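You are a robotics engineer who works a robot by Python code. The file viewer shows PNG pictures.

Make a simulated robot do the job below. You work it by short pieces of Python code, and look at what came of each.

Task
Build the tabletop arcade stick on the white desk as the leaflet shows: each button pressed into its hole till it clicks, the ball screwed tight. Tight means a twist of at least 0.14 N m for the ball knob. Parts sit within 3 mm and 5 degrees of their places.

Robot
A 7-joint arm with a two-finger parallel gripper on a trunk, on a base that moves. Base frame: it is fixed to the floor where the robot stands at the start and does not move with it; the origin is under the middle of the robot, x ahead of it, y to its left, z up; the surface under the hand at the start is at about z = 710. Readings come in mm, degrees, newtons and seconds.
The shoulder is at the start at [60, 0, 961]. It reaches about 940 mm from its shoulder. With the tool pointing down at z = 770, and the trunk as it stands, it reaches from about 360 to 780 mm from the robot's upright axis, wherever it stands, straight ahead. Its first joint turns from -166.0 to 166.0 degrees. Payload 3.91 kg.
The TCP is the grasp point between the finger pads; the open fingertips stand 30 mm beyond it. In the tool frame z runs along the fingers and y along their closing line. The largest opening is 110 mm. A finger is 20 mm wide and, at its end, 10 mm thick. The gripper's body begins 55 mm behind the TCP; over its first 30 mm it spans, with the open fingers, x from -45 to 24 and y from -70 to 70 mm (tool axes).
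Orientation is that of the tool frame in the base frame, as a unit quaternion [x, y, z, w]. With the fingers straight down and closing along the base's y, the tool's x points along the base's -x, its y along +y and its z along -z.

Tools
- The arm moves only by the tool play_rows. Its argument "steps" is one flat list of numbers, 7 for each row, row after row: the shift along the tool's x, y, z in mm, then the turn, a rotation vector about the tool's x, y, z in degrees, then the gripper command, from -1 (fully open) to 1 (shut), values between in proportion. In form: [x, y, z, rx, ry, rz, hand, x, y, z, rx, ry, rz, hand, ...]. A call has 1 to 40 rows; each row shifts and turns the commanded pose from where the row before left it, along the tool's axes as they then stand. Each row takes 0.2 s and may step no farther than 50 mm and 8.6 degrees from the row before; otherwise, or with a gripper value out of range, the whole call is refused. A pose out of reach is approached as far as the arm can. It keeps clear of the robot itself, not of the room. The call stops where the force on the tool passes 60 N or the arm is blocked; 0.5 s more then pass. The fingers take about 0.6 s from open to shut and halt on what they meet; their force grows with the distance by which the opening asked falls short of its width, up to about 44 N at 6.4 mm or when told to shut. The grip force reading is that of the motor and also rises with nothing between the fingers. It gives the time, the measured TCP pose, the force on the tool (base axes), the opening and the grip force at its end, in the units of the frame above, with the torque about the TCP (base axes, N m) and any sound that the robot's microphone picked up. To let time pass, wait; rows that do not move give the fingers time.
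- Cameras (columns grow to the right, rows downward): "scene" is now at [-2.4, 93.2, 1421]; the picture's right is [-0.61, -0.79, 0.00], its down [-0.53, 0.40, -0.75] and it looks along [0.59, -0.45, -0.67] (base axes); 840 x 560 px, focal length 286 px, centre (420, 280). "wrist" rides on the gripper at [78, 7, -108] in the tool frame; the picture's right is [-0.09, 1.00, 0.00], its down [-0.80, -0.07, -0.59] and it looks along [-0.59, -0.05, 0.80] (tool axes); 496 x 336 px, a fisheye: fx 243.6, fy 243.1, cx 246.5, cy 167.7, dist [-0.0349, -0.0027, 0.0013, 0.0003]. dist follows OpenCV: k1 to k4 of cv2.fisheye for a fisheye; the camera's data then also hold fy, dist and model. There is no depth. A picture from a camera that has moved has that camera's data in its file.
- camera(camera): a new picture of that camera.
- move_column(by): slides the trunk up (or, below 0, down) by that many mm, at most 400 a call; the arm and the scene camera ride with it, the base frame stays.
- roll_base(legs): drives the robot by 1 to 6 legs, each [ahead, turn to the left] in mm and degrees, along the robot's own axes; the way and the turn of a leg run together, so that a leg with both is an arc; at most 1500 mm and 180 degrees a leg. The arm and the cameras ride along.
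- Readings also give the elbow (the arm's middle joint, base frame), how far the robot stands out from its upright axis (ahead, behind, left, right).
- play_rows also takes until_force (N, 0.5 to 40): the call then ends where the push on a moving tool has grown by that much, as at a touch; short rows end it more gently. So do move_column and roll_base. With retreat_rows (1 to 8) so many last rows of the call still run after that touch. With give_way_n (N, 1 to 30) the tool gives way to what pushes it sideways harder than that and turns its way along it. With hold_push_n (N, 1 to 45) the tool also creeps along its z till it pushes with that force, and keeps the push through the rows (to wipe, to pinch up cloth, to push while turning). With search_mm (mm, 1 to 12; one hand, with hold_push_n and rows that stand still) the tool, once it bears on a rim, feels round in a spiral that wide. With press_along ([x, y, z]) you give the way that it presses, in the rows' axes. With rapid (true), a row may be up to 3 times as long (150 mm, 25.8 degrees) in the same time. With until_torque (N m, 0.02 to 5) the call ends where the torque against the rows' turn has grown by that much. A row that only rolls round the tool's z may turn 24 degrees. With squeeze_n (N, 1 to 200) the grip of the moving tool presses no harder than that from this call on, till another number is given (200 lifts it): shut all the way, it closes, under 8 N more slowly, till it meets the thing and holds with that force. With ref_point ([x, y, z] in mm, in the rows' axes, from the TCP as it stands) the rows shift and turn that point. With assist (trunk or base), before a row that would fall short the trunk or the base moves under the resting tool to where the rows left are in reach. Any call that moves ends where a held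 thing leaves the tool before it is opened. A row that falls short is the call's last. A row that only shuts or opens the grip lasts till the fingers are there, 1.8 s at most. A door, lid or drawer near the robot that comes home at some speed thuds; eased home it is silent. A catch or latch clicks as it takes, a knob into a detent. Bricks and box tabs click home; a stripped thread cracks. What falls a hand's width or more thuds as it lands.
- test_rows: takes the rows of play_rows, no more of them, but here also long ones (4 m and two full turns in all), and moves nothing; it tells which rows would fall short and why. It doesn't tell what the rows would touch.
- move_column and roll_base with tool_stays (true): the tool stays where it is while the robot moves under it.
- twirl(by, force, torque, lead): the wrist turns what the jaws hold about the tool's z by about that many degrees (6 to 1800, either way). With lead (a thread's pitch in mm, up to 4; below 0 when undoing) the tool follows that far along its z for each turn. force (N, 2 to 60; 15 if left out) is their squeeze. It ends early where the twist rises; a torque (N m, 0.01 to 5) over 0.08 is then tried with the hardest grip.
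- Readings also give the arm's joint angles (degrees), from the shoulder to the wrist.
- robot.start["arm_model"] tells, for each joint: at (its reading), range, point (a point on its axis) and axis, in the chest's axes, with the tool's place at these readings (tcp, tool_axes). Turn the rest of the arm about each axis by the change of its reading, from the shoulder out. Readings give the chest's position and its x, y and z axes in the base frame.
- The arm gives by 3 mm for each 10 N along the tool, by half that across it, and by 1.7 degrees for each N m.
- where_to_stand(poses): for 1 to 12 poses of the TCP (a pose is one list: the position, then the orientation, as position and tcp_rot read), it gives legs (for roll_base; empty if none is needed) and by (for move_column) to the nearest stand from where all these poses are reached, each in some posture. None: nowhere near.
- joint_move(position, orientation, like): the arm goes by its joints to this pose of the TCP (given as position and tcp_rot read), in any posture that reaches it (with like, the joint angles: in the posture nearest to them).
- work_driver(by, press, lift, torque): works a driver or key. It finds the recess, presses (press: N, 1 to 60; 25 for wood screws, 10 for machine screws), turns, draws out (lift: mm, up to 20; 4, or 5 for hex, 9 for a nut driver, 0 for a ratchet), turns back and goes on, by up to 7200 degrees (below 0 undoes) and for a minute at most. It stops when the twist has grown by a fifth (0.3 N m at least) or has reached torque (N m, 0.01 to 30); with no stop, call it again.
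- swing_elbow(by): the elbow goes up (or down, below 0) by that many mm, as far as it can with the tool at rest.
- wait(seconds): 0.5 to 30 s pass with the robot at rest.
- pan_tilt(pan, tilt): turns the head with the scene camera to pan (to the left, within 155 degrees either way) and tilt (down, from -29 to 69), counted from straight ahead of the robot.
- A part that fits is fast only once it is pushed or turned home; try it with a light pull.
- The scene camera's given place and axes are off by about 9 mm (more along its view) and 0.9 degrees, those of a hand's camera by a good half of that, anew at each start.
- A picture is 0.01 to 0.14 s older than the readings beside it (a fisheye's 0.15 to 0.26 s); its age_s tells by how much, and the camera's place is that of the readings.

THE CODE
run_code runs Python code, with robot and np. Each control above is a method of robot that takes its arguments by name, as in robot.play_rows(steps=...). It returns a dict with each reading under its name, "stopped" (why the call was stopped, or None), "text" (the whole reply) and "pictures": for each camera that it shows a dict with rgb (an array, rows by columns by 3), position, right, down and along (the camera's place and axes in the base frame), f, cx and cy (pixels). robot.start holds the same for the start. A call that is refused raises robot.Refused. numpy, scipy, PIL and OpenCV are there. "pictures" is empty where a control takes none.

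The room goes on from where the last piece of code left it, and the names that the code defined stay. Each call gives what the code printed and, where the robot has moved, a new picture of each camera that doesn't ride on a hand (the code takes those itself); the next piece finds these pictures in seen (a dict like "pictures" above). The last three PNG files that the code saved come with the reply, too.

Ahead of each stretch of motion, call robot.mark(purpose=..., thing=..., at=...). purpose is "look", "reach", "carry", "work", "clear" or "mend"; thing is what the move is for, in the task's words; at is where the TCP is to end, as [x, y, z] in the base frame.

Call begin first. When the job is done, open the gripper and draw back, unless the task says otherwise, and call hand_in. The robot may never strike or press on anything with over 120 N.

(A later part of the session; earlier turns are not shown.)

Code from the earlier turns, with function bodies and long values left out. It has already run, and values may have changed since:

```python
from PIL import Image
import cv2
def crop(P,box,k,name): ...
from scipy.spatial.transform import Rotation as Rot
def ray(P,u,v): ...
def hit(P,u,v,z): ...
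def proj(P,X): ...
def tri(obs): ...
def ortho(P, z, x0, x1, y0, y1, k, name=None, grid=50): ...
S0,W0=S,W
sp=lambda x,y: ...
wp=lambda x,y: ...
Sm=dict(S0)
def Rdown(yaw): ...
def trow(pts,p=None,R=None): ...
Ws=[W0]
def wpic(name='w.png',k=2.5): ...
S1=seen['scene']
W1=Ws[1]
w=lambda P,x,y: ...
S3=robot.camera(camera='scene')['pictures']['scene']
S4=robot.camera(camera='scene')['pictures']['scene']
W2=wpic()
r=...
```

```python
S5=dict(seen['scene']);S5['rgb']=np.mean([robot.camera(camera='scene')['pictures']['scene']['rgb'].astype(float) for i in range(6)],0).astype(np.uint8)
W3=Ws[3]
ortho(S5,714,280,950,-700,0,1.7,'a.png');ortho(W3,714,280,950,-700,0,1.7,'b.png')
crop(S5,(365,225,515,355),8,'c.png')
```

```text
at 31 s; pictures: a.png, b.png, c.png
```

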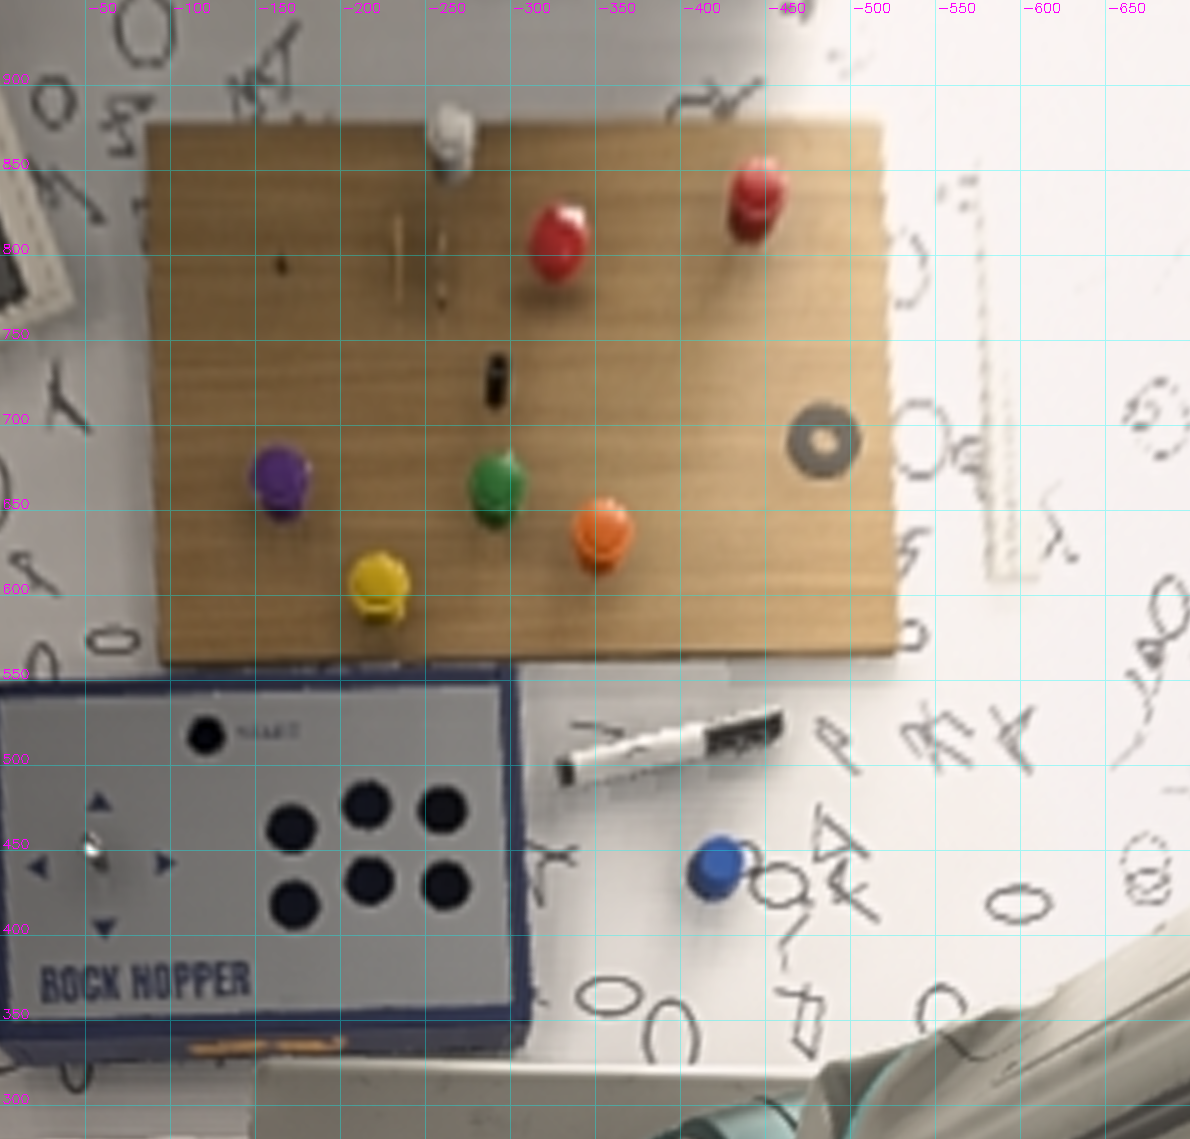

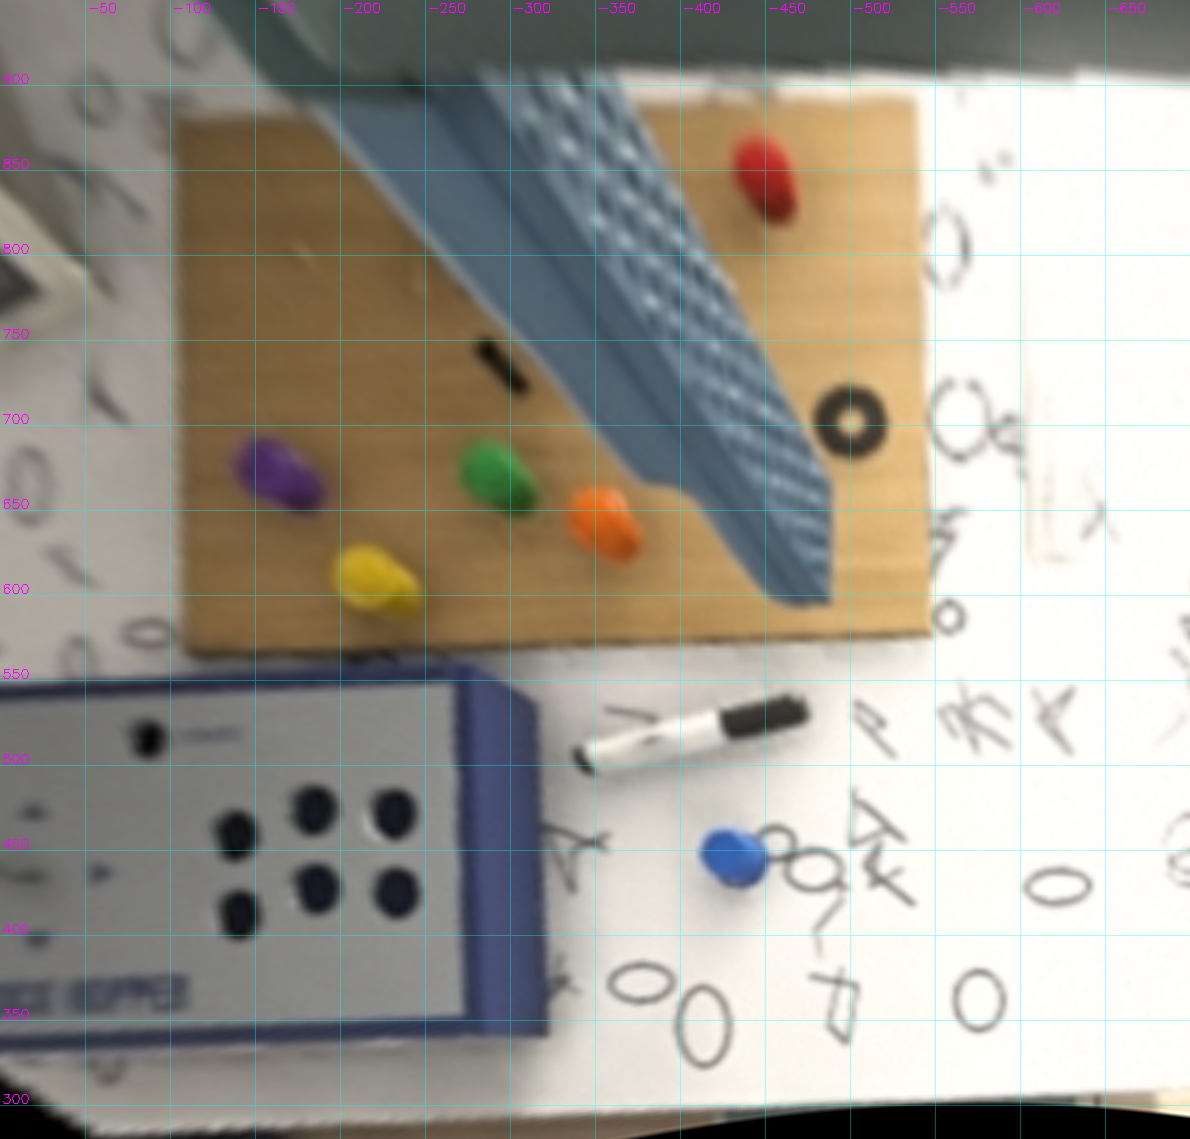

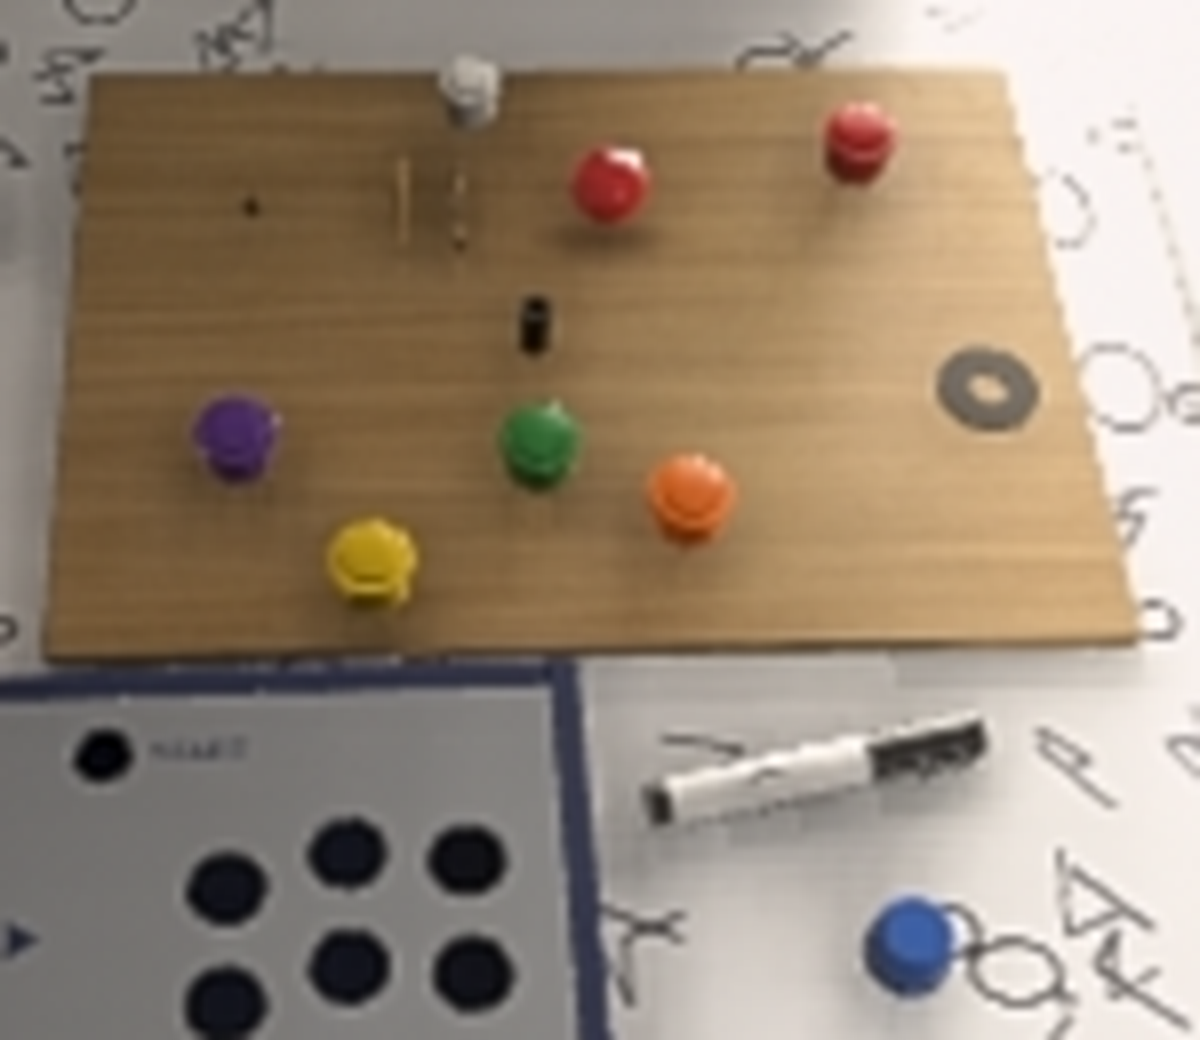

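```python
from scipy.optimize import least_squares
from scipy import ndimage as ndi
V={'W0':W0,'W1':W1,'W2':W2,'W3':W3,'S0':Sm,'S1':S1,'S4':S4,'S5':S5}
cal={'W':np.zeros(6),'S':np.zeros(6)}
def cor(P,c=None):
    if c is None: c=cal['W' if P.get('model')=='fisheye' else 'S']
    M=np.stack([P['right'],P['down'],P['along']],1);U,_,Vt=np.linalg.svd(M);M=U@Vt
    Q=dict(P);Q['position']=P['position']+M@c[:3];M2=M@Rot.from_rotvec(c[3:6],degrees=True).as_matrix()
    Q['right'],Q['down'],Q['along']=M2.T;return Q
def blob(P,X,rad,win,k=4,ring=False):
    im=ortho(P,X[2],X[0]-win,X[0]+win,X[1]-win,X[1]+win,k).astype(float).mean(2)
    lo,hi=np.percentile(im,2),np.percentile(im,70)
    m=im<(lo+hi)/2 if not ring else im<hi-(hi-lo)*.3
    m=ndi.binary_fill_holes(m)
    if ring: m=ndi.binary_opening(m,iterations=3*k)
    L,n=ndi.label(m);best=None
    for i in range(1,n+1):
        rr,cc=np.nonzero(L==i);a=np.sqrt(len(rr)/np.pi)/k
        if abs(a-rad)>.22*rad or rr.min()==0 or cc.min()==0 or rr.max()==L.shape[0]-1 or cc.max()==L.shape[1]-1: continue
        Y=np.array([X[0]+win-(rr.mean()+.5)/k,X[1]+win-(cc.mean()+.5)/k,X[2]]);d=np.linalg.norm(Y-X)
        if d<19 and(best is None or d<best[0]):best=(d,Y,a)
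    return best
F={'hS':([497,-143,760],12),'hR':([445,-192,760],15),'hY':([459,-234,760],15),'hG':([457,-276,760],15),'hB':([403,-193,760],15),'hO':([416,-235,760],15),'hP':([414,-277,760],15),
 'wash':([702,-500,715],21),'e1':([371,-377,711],17),'e2':([346,-413,711],21),'e3':([361,-575,711],18),'e4':([428,-622,711],16),'e5':([445,250,711],21)}
obs={}
for v,P in V.items():
    for n,(X,rad) in F.items():
        X=np.array(X,float)+([-3,14,0] if v[0]=='S' else [0,0,0])
        rad=rad*.87 if n[0]=='h' else rad
        b=blob(P,X,rad,rad+22,ring=n[0]=='e')
        if b: obs[v,n]=proj(P,b[1]);print(v,n,b[1].round(1),round(b[2],1))
```

```text
W0 hS [ 495.8 -143.9  760. ] 10.1
W0 hR [ 444.  -190.9  760. ] 13.4
W0 hY [ 457.9 -232.8  760. ] 13.5
W0 hG [ 455.5 -275.2  760. ] 13.5
W0 hB [ 402.  -192.2  760. ] 13.6
W0 hO [ 416.1 -234.1  760. ] 13.9
W0 hP [ 413.6 -276.5  760. ] 13.9
W0 e1 [ 368.4 -377.2  711. ] 16.7
W0 e2 [ 342.7 -414.2  711. ] 21.4
W0 e3 [ 357.8 -578.1  711. ] 19.0
W0 e4 [ 424.9 -624.6  711. ] 17.1
W0 e5 [444.8 249.6 711. ] 22.0
W1 hS [ 496.  -144.8  760. ] 9.5
W1 hR [ 444.  -191.8  760. ] 12.7
W1 hY [ 457.4 -233.9  760. ] 12.7
W1 hB [ 401.9 -193.1  760. ] 13.1
W1 hO [ 415.7 -235.1  760. ] 13.1
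W1 e1 [ 365.8 -378.2  711. ] 17.2
W1 e2 [ 340. -415.  711.] 21.5
W1 e4 [ 420.2 -624.   711. ] 16.6
W2 hS [ 496.9 -145.8  760. ] 9.5
W2 hR [ 445.1 -192.6  760. ] 12.1
W2 hY [ 458.5 -234.3  760. ] 12.2
W2 hG [ 456.3 -276.9  760. ] 12.5
W2 hB [ 403.2 -193.8  760. ] 12.7
W2 hO [ 416.6 -236.   760. ] 12.7
W2 hP [ 413.9 -278.1  760. ] 12.8
W2 e1 [ 364.9 -377.3  711. ] 17.7
W3 hS [ 498.2 -140.4  760. ] 9.5
W3 hR [ 446.8 -187.4  760. ] 12.1
W3 hY [ 460.4 -228.8  760. ] 12.6
W3 hG [ 458.7 -271.8  760. ] 12.5
W3 hB [ 404.5 -189.1  760. ] 12.0
W3 hO [ 418.7 -230.5  760. ] 12.7
W3 hP [ 416.2 -272.9  760. ] 12.8
W3 wash [ 700.6 -500.4  715. ] 21.6
W3 e1 [ 371.9 -375.5  711. ] 17.2
W3 e2 [ 346.2 -412.1  711. ] 22.0
W3 e3 [ 361.5 -575.4  711. ] 18.6
W3 e4 [ 428.8 -622.1  711. ] 16.6
S0 hS [ 502.  -130.7  760. ] 10.0
S0 hR [ 449.2 -177.3  760. ] 12.7
S0 hY [ 463.  -218.6  760. ] 12.8
S0 hG [ 460.2 -260.1  760. ] 12.6
S0 hB [ 407.3 -179.   760. ] 13.1
S0 hO [ 421.2 -220.   760. ] 13.0
S0 hP [ 418.8 -261.   760. ] 12.6
S0 e5 [454.6 270.9 711. ] 20.1
S1 hS [ 495.9 -129.   760. ] 10.0
S1 hR [ 444.  -175.4  760. ] 13.2
S1 hY [ 457.3 -216.2  760. ] 13.1
S1 hG [ 454.5 -257.6  760. ] 12.9
S1 hB [ 401.7 -177.   760. ] 13.2
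S1 hO [ 415.7 -217.9  760. ] 13.1
S1 hP [ 412.7 -259.2  760. ] 12.8
S1 wash [ 692.9 -480.   715. ] 21.6
S1 e2 [ 342.7 -388.6  711. ] 21.2
S1 e3 [ 356.3 -545.2  711. ] 18.3
S1 e5 [449.9 270.3 711. ] 20.1
S4 hS [ 503.2 -134.7  760. ] 10.3
S4 hR [ 451.2 -181.1  760. ] 13.4
S4 hY [ 464.7 -222.7  760. ] 13.5
S4 hG [ 462.2 -264.2  760. ] 13.2
S4 hB [ 408.9 -182.8  760. ] 13.6
S4 hO [ 422.5 -224.   760. ] 13.5
S4 hP [ 420.  -265.8  760. ] 13.2
S4 wash [ 703.7 -490.   715. ] 21.5
S4 e2 [ 349.9 -395.3  711. ] 21.3
S4 e4 [ 430.3 -597.4  711. ] 12.7
S4 e5 [456.2 267.8 711. ] 20.0
S5 hS [ 493.4 -129.   760. ] 10.2
S5 hR [ 441.8 -176.1  760. ] 13.5
S5 hY [ 454.9 -217.8  760. ] 13.4
S5 hG [ 452.2 -259.8  760. ] 13.3
S5 hB [ 399.6 -177.7  760. ] 13.6
S5 hO [ 413.  -219.3  760. ] 13.5
S5 hP [ 410.4 -261.4  760. ] 13.5
S5 wash [ 689.  -483.8  715. ] 21.9
S5 e1 [ 364.8 -358.7  711. ] 16.4
S5 e4 [ 419.1 -600.6  711. ] 15.9
S5 e5 [446.6 275.1 711. ] 20.4
at 31 s; pictures: none, as the robot has not moved
```

```python
obs.pop(('S4','e4'))
def bundle(verbose=True):
    names=sorted({n for v,n in obs});views=sorted({v for v,n in obs})
    def unpack(x):
        pts={n:x[12+3*i:15+3*i] for i,n in enumerate(names)};o=12+3*len(names)
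        return x[:6],x[6:12],pts,{v:x[o+6*i:o+6*i+6] for i,v in enumerate(views)}
    def res(x):
        cw,cs,pts,dv=unpack(x);out=[]
        for v in views:
            P=cor(V[v],(cw if v[0]=='W' else cs)+dv[v]);ns=[n for n in names if (v,n) in obs]
            out+=list(((proj(P,np.array([pts[n] for n in ns]))-np.array([obs[v,n] for n in ns]))/.25).ravel())
            out+=list(dv[v]/([.4]*3+[.1]*3 if v[0]=='W' else [1.5]*3+[.2]*3))
        out+=list(cw/([3]*3+[.4]*3))+list(cs/([6]*3+[.7]*3))
        for g in 'he':
            z=np.array([pts[n][2] for n in names if n[0]==g]);out+=list((z-z.mean())/.1)
        return np.array(out)
    x0=np.concatenate([cal['W'],cal['S']]+[np.array(F[n][0],float) for n in names]+[np.zeros(6*len(views))])
    s=least_squares(res,x0,loss='soft_l1');cw,cs,pts,dv=unpack(s.x)
    sd=np.sqrt(np.diag(np.linalg.inv(s.jac.T@s.jac)));cal['W']=cw.copy();cal['S']=cs.copy()
    if verbose:
        print('cost',s.cost,len(s.fun));print('W',cw.round(2),sd[:6].round(2));print('S',cs.round(2),sd[6:12].round(2))
        for i,n in enumerate(names):print(n,pts[n].round(1),sd[12+3*i:15+3*i].round(1))
        for v in views:print(v,dv[v].round(2))
    return pts
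pts=bundle()
ortho(cor(S5),716,380,920,-560,-100,2.4,'a.png',20)
def tile(lst,name):
    ims=[np.array(x) for x in lst];h=max(i.shape[0] for i in ims)
    Image.fromarray(np.hstack([np.pad(i,((0,h-i.shape[0]),(0,4),(0,0))) for i in ims])).save(name)
def view(P,X,half=30,n=400,raw=False):
    # virtual pinhole view centred on X, upright; half = mm at X
    Q=P if raw else cor(P);X=np.array(X,float);a=X-Q['position'];d=np.linalg.norm(a);a/=d
    rt=np.cross(a,[0,0,1.]);rt/=np.linalg.norm(rt);dn=np.cross(a,rt)
    g=((np.arange(n)+.5)/n*2-1)*half;U,Vv=np.meshgrid(g,g)
    uv=proj(Q,X+U[...,None]*rt+Vv[...,None]*dn).astype(np.float32)
    return dict(rgb=cv2.remap(P['rgb'],uv[...,0],uv[...,1],cv2.INTER_CUBIC),position=Q['position'],right=rt,down=dn,along=a,f=d*n/2/half,cx=n/2-.5,cy=n/2-.5)
tile([view(P,[440,-437,725],35,330)['rgb'] for P in (W0,W1,W3,S1,S4)],'b.png')
```

```text
cost 14.678927901863778 232
W [ 0.44 -1.42 -0.51 -0.29  0.63 -0.41] [1.63 2.35 2.53 0.21 0.14 0.15]
S [-2.71  1.98 -4.58  0.4   0.81 -1.13] [2.66 3.34 3.17 0.23 0.21 0.19]
e1 [ 369.8 -372.5  711.5] [1.8 1.6 3.3]
e2 [ 344.5 -409.8  711.5] [1.9 1.6 3.3]
e3 [ 361.4 -572.7  711.5] [2.2 1.8 3.3]
e4 [ 428.8 -618.5  711.5] [2.4 1.9 3.3]
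e5 [441.  258.6 711.5] [2.1 2.4 3.3]
hB [ 399.6 -188.8  764.9] [1.6 1.5 3.3]
hG [ 453.8 -270.4  764.9] [1.8 1.6 3.3]
hO [ 413.9 -230.1  764.9] [1.6 1.5 3.3]
hP [ 411.9 -272.2  764.9] [1.7 1.5 3.3]
hR [ 441.5 -186.8  764.9] [1.7 1.5 3.3]
hS [ 492.5 -139.5  764.9] [1.8 1.6 3.3]
hY [ 455.6 -228.2  764.9] [1.7 1.5 3.3]
wash [ 696.7 -495.2  721.4] [2.7 2.1 3.8]
S0 [ 0.21 -0.23 -0.56  0.02  0.01 -0.01]
S1 [ 0.3  -0.28  0.14 -0.01  0.   -0.02]
S4 [-0.11  0.89  0.14 -0.    0.06 -0.01]
S5 [-0.59 -0.15  0.02  0.02 -0.03 -0.01]
W0 [-0.03  0.   -0.12  0.01  0.01  0.08]
W1 [ 0.14  0.03  0.24 -0.06  0.03 -0.08]
W2 [-0.01 -0.03 -0.03 -0.    0.02 -0.07]
W3 [-0.09 -0.03 -0.07  0.03 -0.04  0.04]
at 31 s; pictures: a.png, b.png
```

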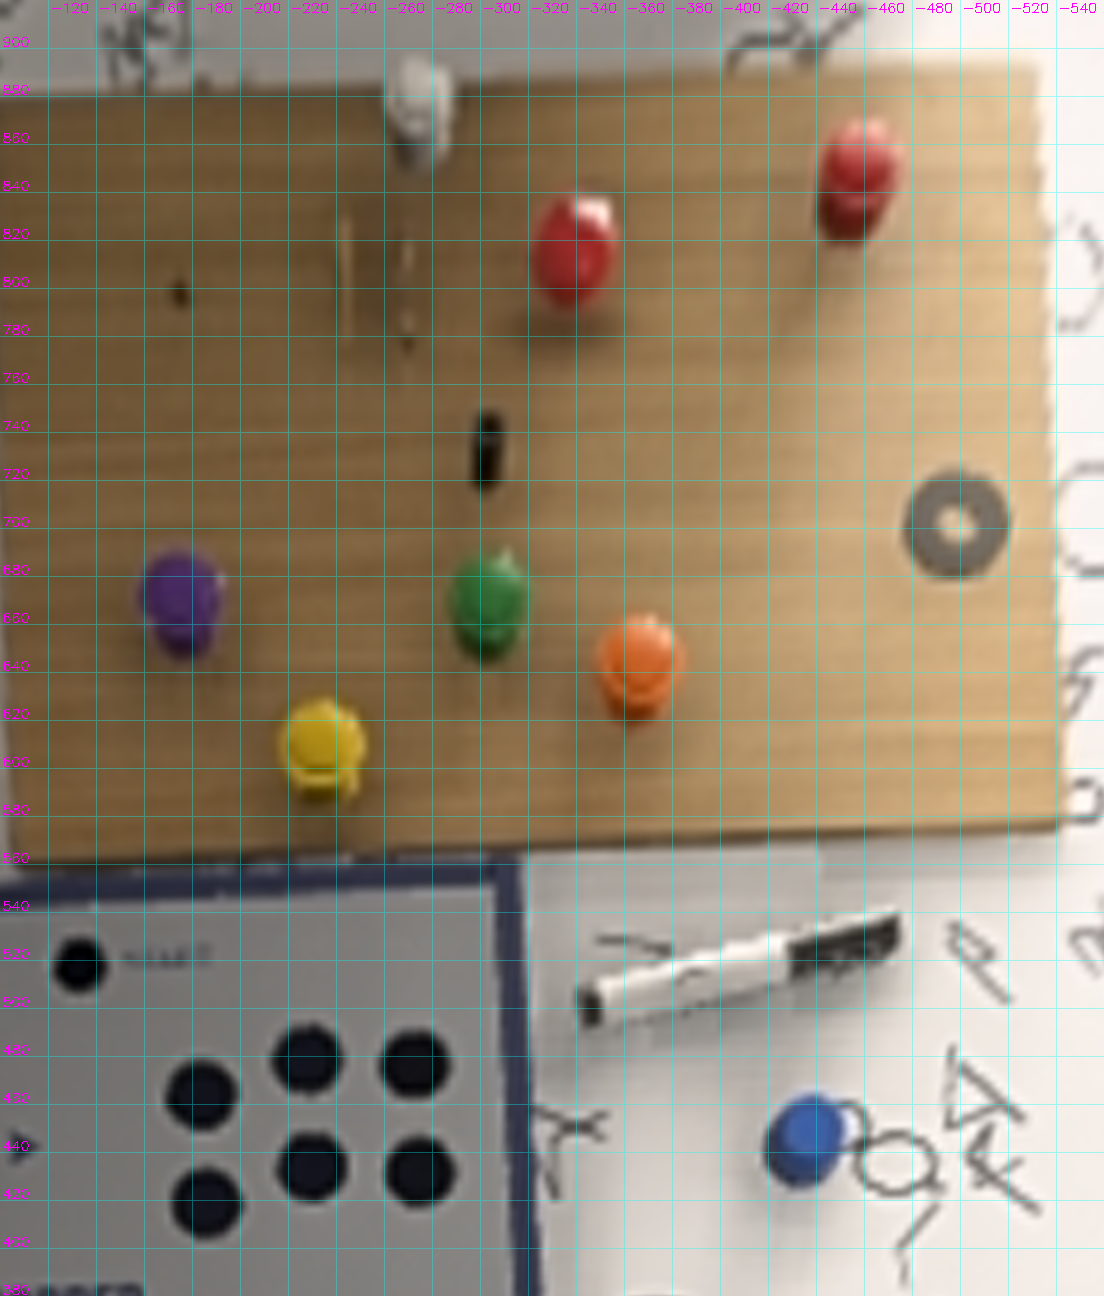

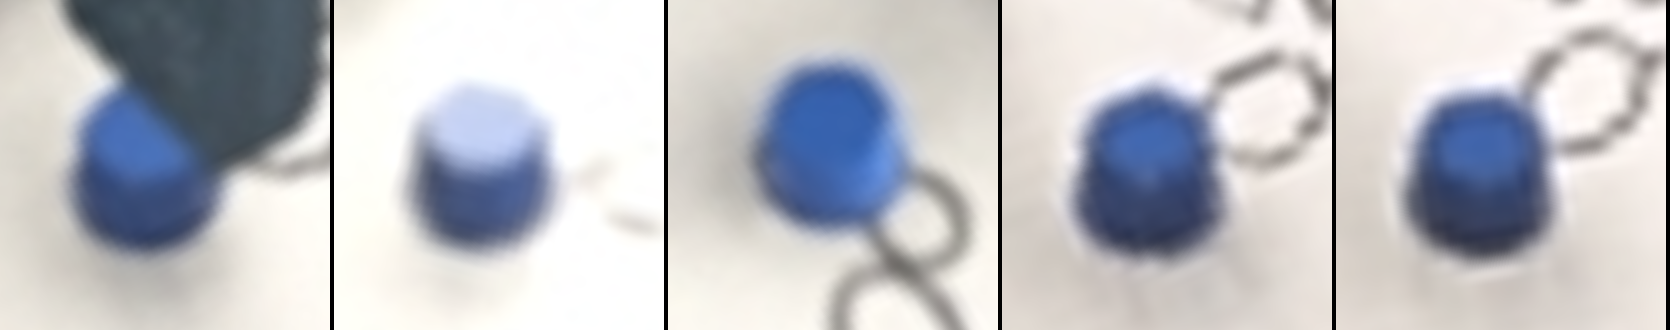

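```python
from scipy.spatial.transform import Slerp
st={'p':np.array(r['position']),'R':Rot.from_quat(r['tcp_rot']),'g':-1.,'r':r}
G=lambda w:1-w/55.
def upd(r,show=True):
    st['p']=np.array(r['position']);st['R']=Rot.from_quat(r['tcp_rot']);st['r']=r
    if show:
        skip=('elbow','trunk travel','robot x','stands out','chest','head pan','stops so far')
        print(' | '.join(l for l in r['text'].split('\n') if not l.startswith(skip)))
    return r
def rows_of(poses,p=None,R=None):
    p=st['p'] if p is None else p;R=st['R'] if R is None else R;out=[]
    for q,Q,g in poses:
        out+=list(R.inv().apply(np.array(q,float)-p))+list((R.inv()*Q).as_rotvec(degrees=True))+[g];p,R=np.array(q,float),Q
    return [float(x) for x in out]
def plan(wps,v=42,wv=7.5,blend=25):
    # wps: (pos, rot or None, grip or None); rounded corners, eased ends
    P=[st['p']];Rs=[st['R']];Gs=[st['g']]
    for q,Q,g in wps: P.append(np.array(q,float));Rs.append(Rs[-1] if Q is None else Q);Gs.append(Gs[-1] if g is None else g)
    P=np.array(P);c=[0]
    for i in range(1,len(P)): c.append(c[-1]+max(np.linalg.norm(P[i]-P[i-1])/v,np.degrees((Rs[i-1].inv()*Rs[i]).magnitude())/wv,1e-3))
    c=np.array(c);T=c[-1];sl=Slerp(c,Rot.concatenate(Rs));n=1
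    while True:
        w=np.array([min(1,.3*(i+1),.3*(n-i)) for i in range(n)])
        if w.sum()>=T:break
        n+=1
    ts=np.minimum(np.cumsum(w)/w.sum()*T,T);out=[]
    for t in ts:
        h=min(blend/v,t,T-t);tt=np.linspace(t-h,t+h,9)
        out.append((np.array([np.interp(tt,c,P[:,k]).mean() for k in range(3)]),sl(t),float(np.interp(t,c,Gs))))
    return out
def play(poses,**kw):
    rows=rows_of(poses)
    for i in range(0,len(rows),280):
        r=robot.play_rows(steps=rows[i:i+280],**kw)
        if r['stopped']:break
    st['g']=poses[-1][2];return upd(r)
def go(*wps,v=42,wv=7.5,blend=25,test=True,**kw):
    poses=plan(wps,v,wv,blend)
    if test:
        t=robot.test_rows(steps=rows_of(poses)[:280])['text']
        if not t.startswith('every'): raise Exception(t)
    return play(poses,**kw)
def wpic(name='w.png',k=2.5,n=4):
    Ps=[robot.camera(camera='wrist')['pictures']['wrist'] for i in range(n+1)][1:]
    P=dict(Ps[-1]);P['rgb']=np.mean([p['rgb'].astype(float) for p in Ps],0).round().astype(np.uint8)
    P['p']=st['p'].copy();P['R']=st['R'];P['width']=st['r']['width'];Ws.append(P)
    if name: crop(P,(0,0,496,336),k,name)
    print('wrist pic',len(Ws)-1);return P
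D0=Rdown(0)
robot.mark(purpose='reach',thing='white start button',at=[858,-274,770])
go(([700,-414,925],D0,G(70)));wpic('a.png')
go(([856,-275,825],D0,G(48)));wpic('b.png')
tile([view(P,[858,-274,732],28,560)['rgb'] for P in Ws[4:6]],'c.png')
```

```text
time_s: 33.9 | position: [699.4, -414.6, 924.9] | tcp_rot: [0.0, 1.0, 0.002, 0.0] | ft_force: [0.5, -0.5, -0.5] | torque: [0.01, 0.03, -0.02] | width: 69.9 | grasp_force: 0.1 | joint angles: [-25.5, 41.7, -37.9, 98.1, 31.7, 51.4, -25.9] | joints allow a turn about the tool's z of: [220.0, -220.0]
wrist pic 4
time_s: 35.8 | position: [855.6, -276.9, 825.1] | tcp_rot: [0.001, 1.0, -0.003, 0.0] | ft_force: [-0.7, -0.5, -0.1] | torque: [0.02, 0.0, 0.0] | width: 49.0 | grasp_force: 0.1 | joint angles: [-22.3, 73.2, -32.1, 47.0, 33.4, 66.6, -2.7] | joints allow a turn about the tool's z of: [180.0, -190.0]
wrist pic 5
at 36 s; pictures: scene, a.png, b.png, c.png
```

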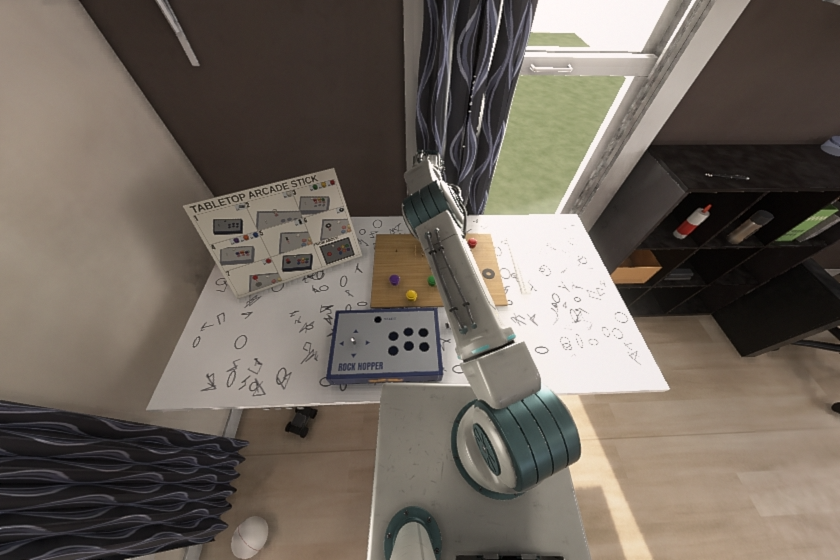

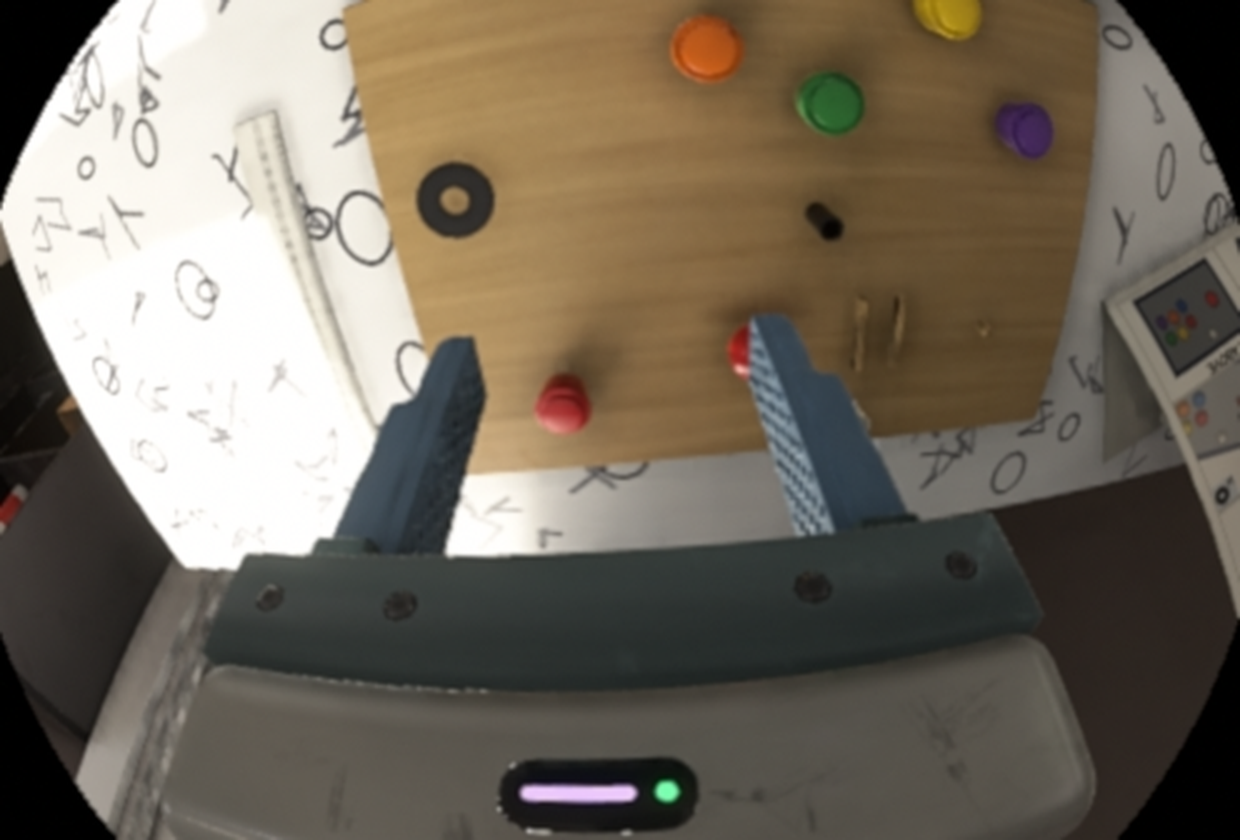

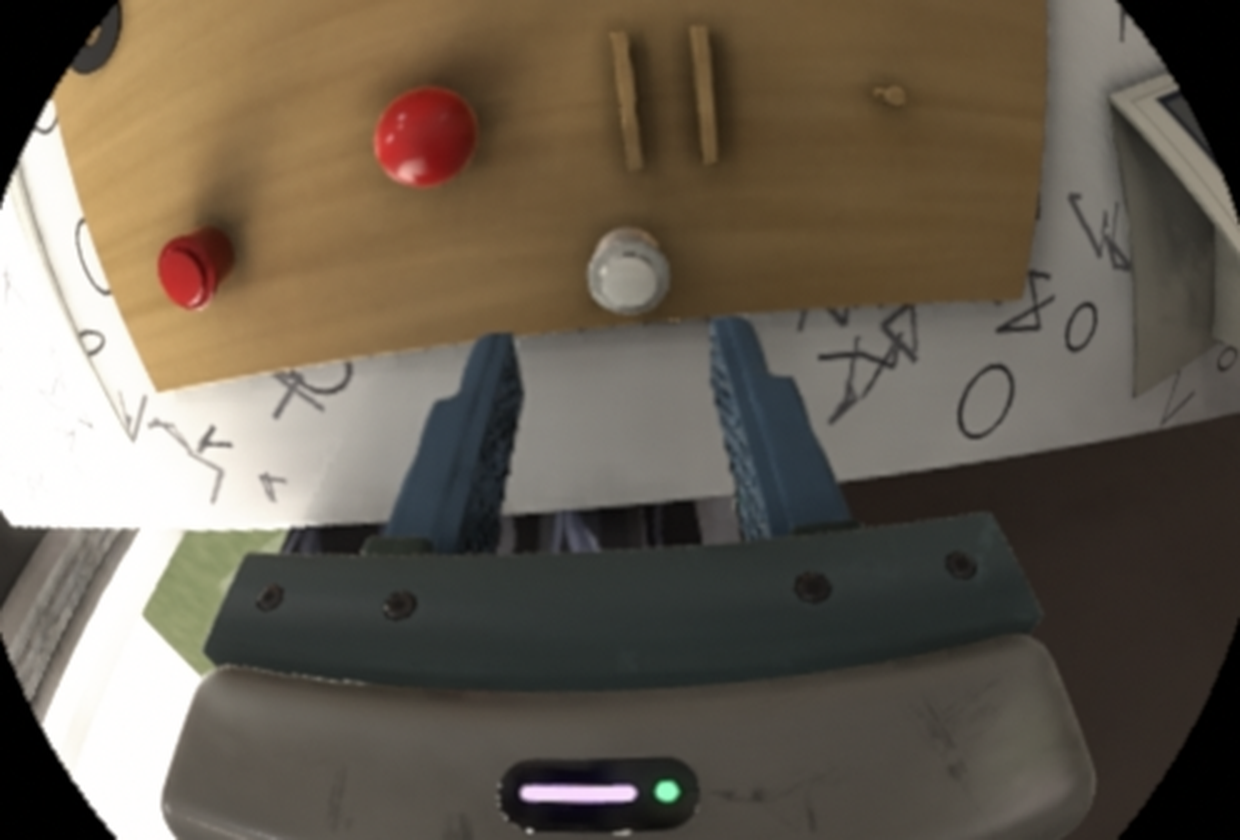

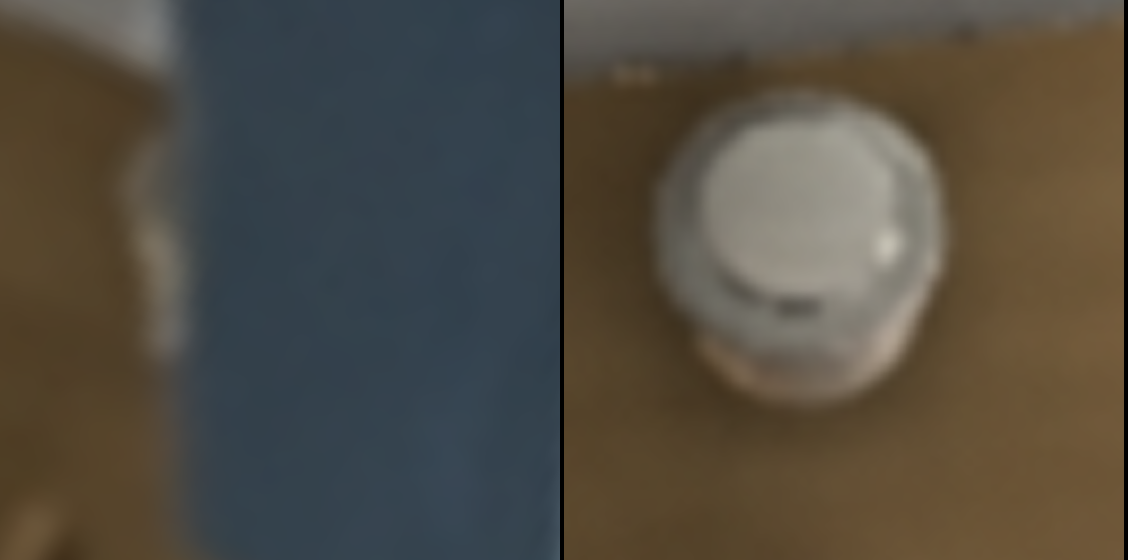

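```python
W4,W5=Ws[4],Ws[5]
B={'red':[828,-449],'yellow':[597,-235],'green':[656,-302],'orange':[630,-364],'purple':[658,-178],'white':[857,-270]}
tile([view(W5,B['red']+[732],25,330)['rgb']]+[view(W4,B[c]+[732],25,330)['rgb'] for c in ('red','green','purple','orange')],'a.png')
ortho(cor(W4),711.5,560,1000,-700,-20,2,'b.png');ortho(cor(W5),711.5,560,1000,-700,-20,2,'c.png');
```

```text
at 36 s; pictures: a.png, b.png, c.png
```

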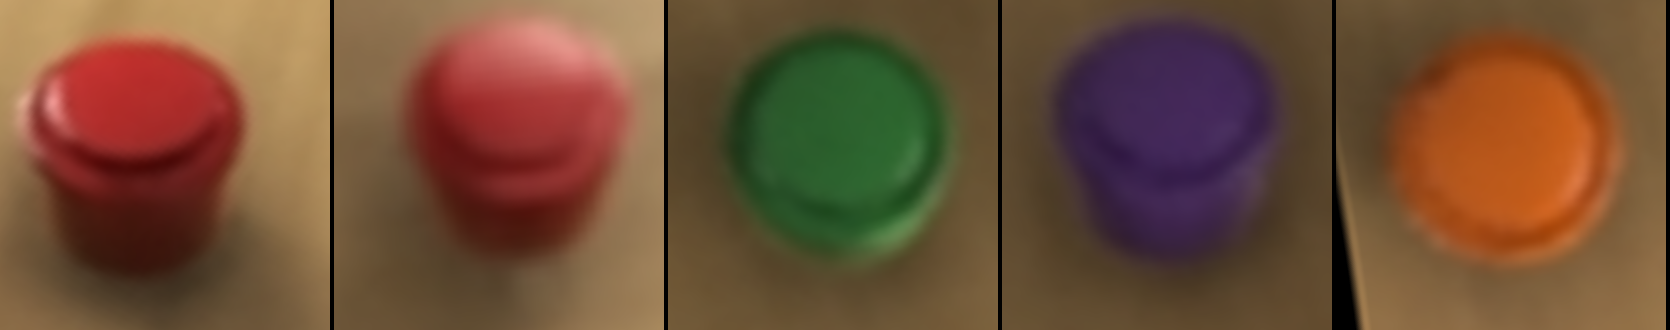

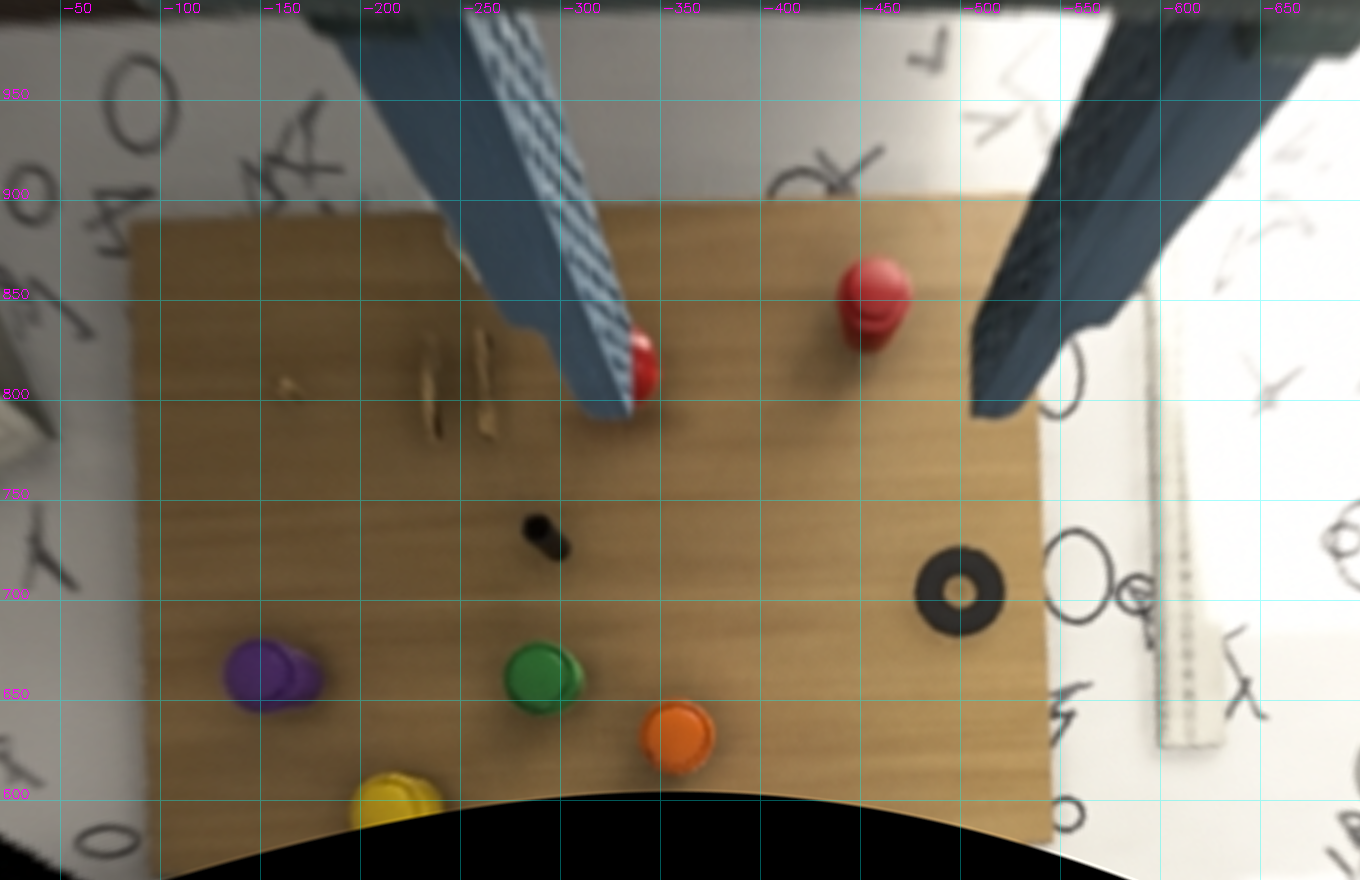

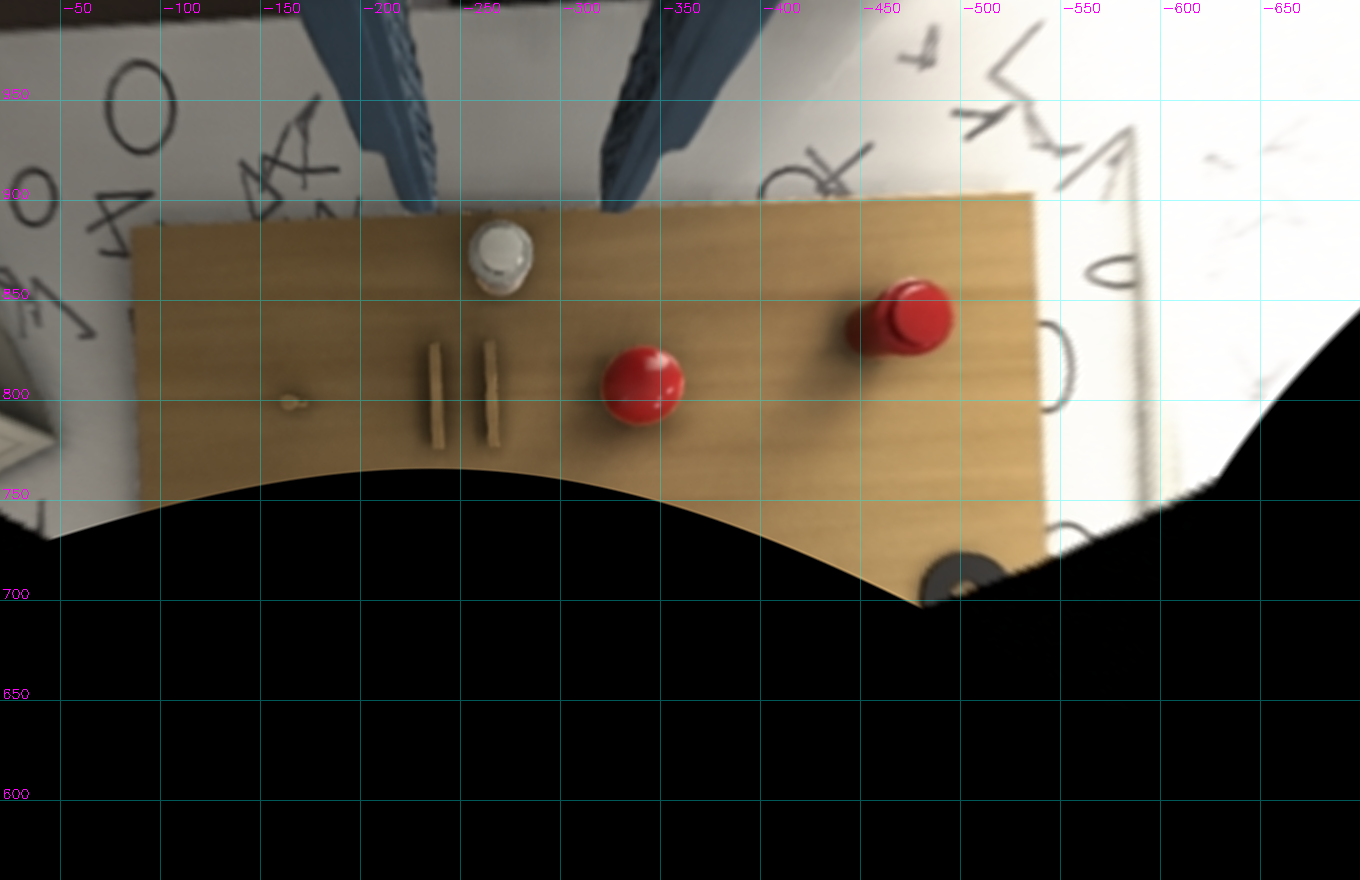

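```python
V['W4']=W4;V['W5']=W5
F.update({'e6':([947,-90,711.5],21),'e7':([901,-37,711.5],13.5),'e8':([579,-73,711.5],12.5),'e9':([922,-165,711.5],0),'e10':([845,-48,711.5],0),'e11':([972,-484,711.5],0)})
def match(Pr,P,X,hx,hy,k=3,m=7):
    X=np.array(X,float);Pr,P=cor(Pr),cor(P)
    f=lambda im:ndi.gaussian_filter(np.log(im.astype(np.float32).mean(2)+5),1.2*k)
    a=f(ortho(Pr,X[2],X[0]-hx,X[0]+hx,X[1]-hy,X[1]+hy,k));b=f(ortho(P,X[2],X[0]-hx-m,X[0]+hx+m,X[1]-hy-m,X[1]+hy+m,k))
    c=cv2.matchTemplate(b,a,cv2.TM_CCOEFF_NORMED);i,j=np.unravel_index(c.argmax(),c.shape)
    if min(i,j)==0 or i==c.shape[0]-1 or j==c.shape[1]-1:return None,0
    di=.5*(c[i-1,j]-c[i+1,j])/(c[i-1,j]-2*c[i,j]+c[i+1,j]);dj=.5*(c[i,j-1]-c[i,j+1])/(c[i,j-1]-2*c[i,j]+c[i,j+1])
    return X+[m-(i+di)/k,m-(j+dj)/k,0],c[i,j]
for n,ref,hx,hy,vs in [('e6','W5',27,24,['W4','S5','S0','S4']),('e7','W5',19,16,['W4','S5']),('e8','W4',14,19,['S5','S4','W3']),('e9','W5',24,28,['W4','S5','S4']),('e10','W5',20,22,['W4','S5']),('e11','W5',15,15,['W4'])]:
    obs[ref,n]=proj(cor(V[ref]),F[n][0])
    for v in vs:
        Y,c=match(V[ref],V[v],F[n][0],hx,hy);print(n,v,None if Y is None else (Y-F[n][0]).round(1),round(c,2))
        if c>.8: obs[v,n]=proj(cor(V[v]),Y)
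b=blob(cor(W4),pts['wash'],21,35);print(b);obs['W4','wash']=proj(cor(W4),b[1])
pts=bundle()
# fingers in the tool frame
def toolcam(P):
    Q=cor(P);Ri=P['R'].inv();Q['position']=Ri.apply(Q['position']-P['p'])
    for k in('right','down','along'):Q[k]=Ri.apply(Q[k])
    return Q
for P in (W4,W5): print({k:v.round(3) for k,v in toolcam(P).items() if k in('position','right','along')})
def fingerplot(P,name,box=(170,100,330,230),k=8):
    im=cv2.resize(P['rgb'][box[1]:box[3],box[0]:box[2]],None,fx=k,fy=k,interpolation=cv2.INTER_CUBIC);im=(255*(im/255.)**.7).astype(np.uint8);T=toolcam(P);w=P['width']/2
    for s in(-1,1):
        for x in(-10,0,10):
            for z in (30,15,0,-15):
                u=(proj(T,[x,s*w,z])-box[:2]+.5)*k;cv2.circle(im,(int(u[0]),int(u[1])),2,(255,0,0) if x else (255,255,0),-1)
    Image.fromarray(im).save(name)
fingerplot(W5,'a.png');fingerplot(W4,'b.png')
```

```text
e6 W4 [ 1.6 -0.2  0. ] 0.94
e6 S5 [-5.1 -2.5  0. ] 0.88
e6 S0 [-5.2 -2.   0. ] 0.85
e6 S4 [-4.4 -1.7  0. ] 0.93
e7 W4 [1.2 1.3 0. ] 0.94
e7 S5 [-6.2 -2.   0. ] 0.91
e8 S5 [-4.1 -3.3  0. ] 0.91
e8 S4 [-2.4 -2.4  0. ] 0.92
e8 W3 [-5.  -2.1  0. ] 0.9
e9 W4 [ 0.4 -1.4  0. ] 0.95
e9 S5 [-6.1 -3.   0. ] 0.84
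e9 S4 [-4.9 -2.1  0. ] 0.9
e10 W4 [0.3 1.3 0. ] 0.97
e10 S5 [-6.4 -2.7  0. ] 0.71
e11 W4 [-0.9 -4.4  0. ] 0.92
(np.float64(4.982951539776306), array([ 701.41461905, -496.93194244,  721.36502733]), np.float64(21.954062284368206))
cost 28.57261771347506 292
W [-0.96 -3.25 -0.67 -0.54  0.61 -0.37] [1.53 2.7  2.68 0.13 0.12 0.12]
S [-1.15  2.13 -8.55  0.45  0.65 -1.1 ] [2.06 3.01 3.   0.16 0.15 0.14]
e1 [ 371.2 -373.8  708.9] [1.8 1.6 3.4]
e10 [845.2 -47.3 708.9] [1.8 1.9 3.4]
e11 [ 973.  -489.4  708.9] [2.4 2.2 3.4]
e2 [ 345.8 -411.1  708.9] [1.9 1.6 3.4]
e3 [ 362.8 -574.7  708.9] [2.1 1.7 3.4]
e4 [ 430.6 -621.1  708.9] [2.1 1.8 3.4]
e5 [442.6 262.6 708.9] [1.6 1.8 3.4]
e6 [948.6 -90.  708.9] [2.1 1.8 3.4]
e7 [902.  -36.1 708.9] [1.9 1.9 3.4]
e8 [578.2 -74.  708.9] [1.7 1.5 3.4]
e9 [ 922.9 -165.9  708.9] [2.  1.7 3.4]
hB [ 401.2 -188.8  762.2] [1.6 1.4 3.4]
hG [ 456.  -271.   762.2] [1.7 1.5 3.4]
hO [ 415.7 -230.5  762.2] [1.6 1.4 3.4]
hP [ 413.7 -272.9  762.2] [1.7 1.5 3.4]
hR [ 443.6 -186.8  762.2] [1.6 1.4 3.4]
hS [ 495.1 -139.1  762.2] [1.6 1.4 3.4]
hY [ 457.8 -228.6  762.2] [1.7 1.5 3.4]
wash [ 701.1 -497.7  719. ] [2.2 1.8 3.7]
S0 [ 0.4  -0.53 -0.52 -0.03  0.   -0.01]
S1 [-0.28  0.05 -0.37 -0.   -0.02 -0.01]
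S4 [0.07 1.21 0.05 0.   0.02 0.  ]
S5 [-0.25 -0.37  0.53  0.06  0.04 -0.03]
W0 [ 0.05  0.1  -0.08 -0.03  0.12  0.06]
W1 [ 0.19  0.01  0.29 -0.03  0.06 -0.06]
W2 [-0.02 -0.03 -0.04  0.    0.02 -0.07]
W3 [-0.57  0.11 -0.23 -0.04 -0.11  0.07]
W4 [ 0.57 -0.37  0.77  0.08  0.   -0.12]
W5 [-0.26  0.05 -0.4   0.   -0.08  0.07]
{'position': array([  78.782,    7.947, -108.174]), 'right': array([-0.078,  0.997, -0.003]), 'along': array([-0.601, -0.044,  0.798])}
{'position': array([  79.398,    8.005, -106.361]), 'right': array([-0.076,  0.997, -0.004]), 'along': array([-0.601, -0.043,  0.798])}
at 36 s; pictures: a.png, b.png
```

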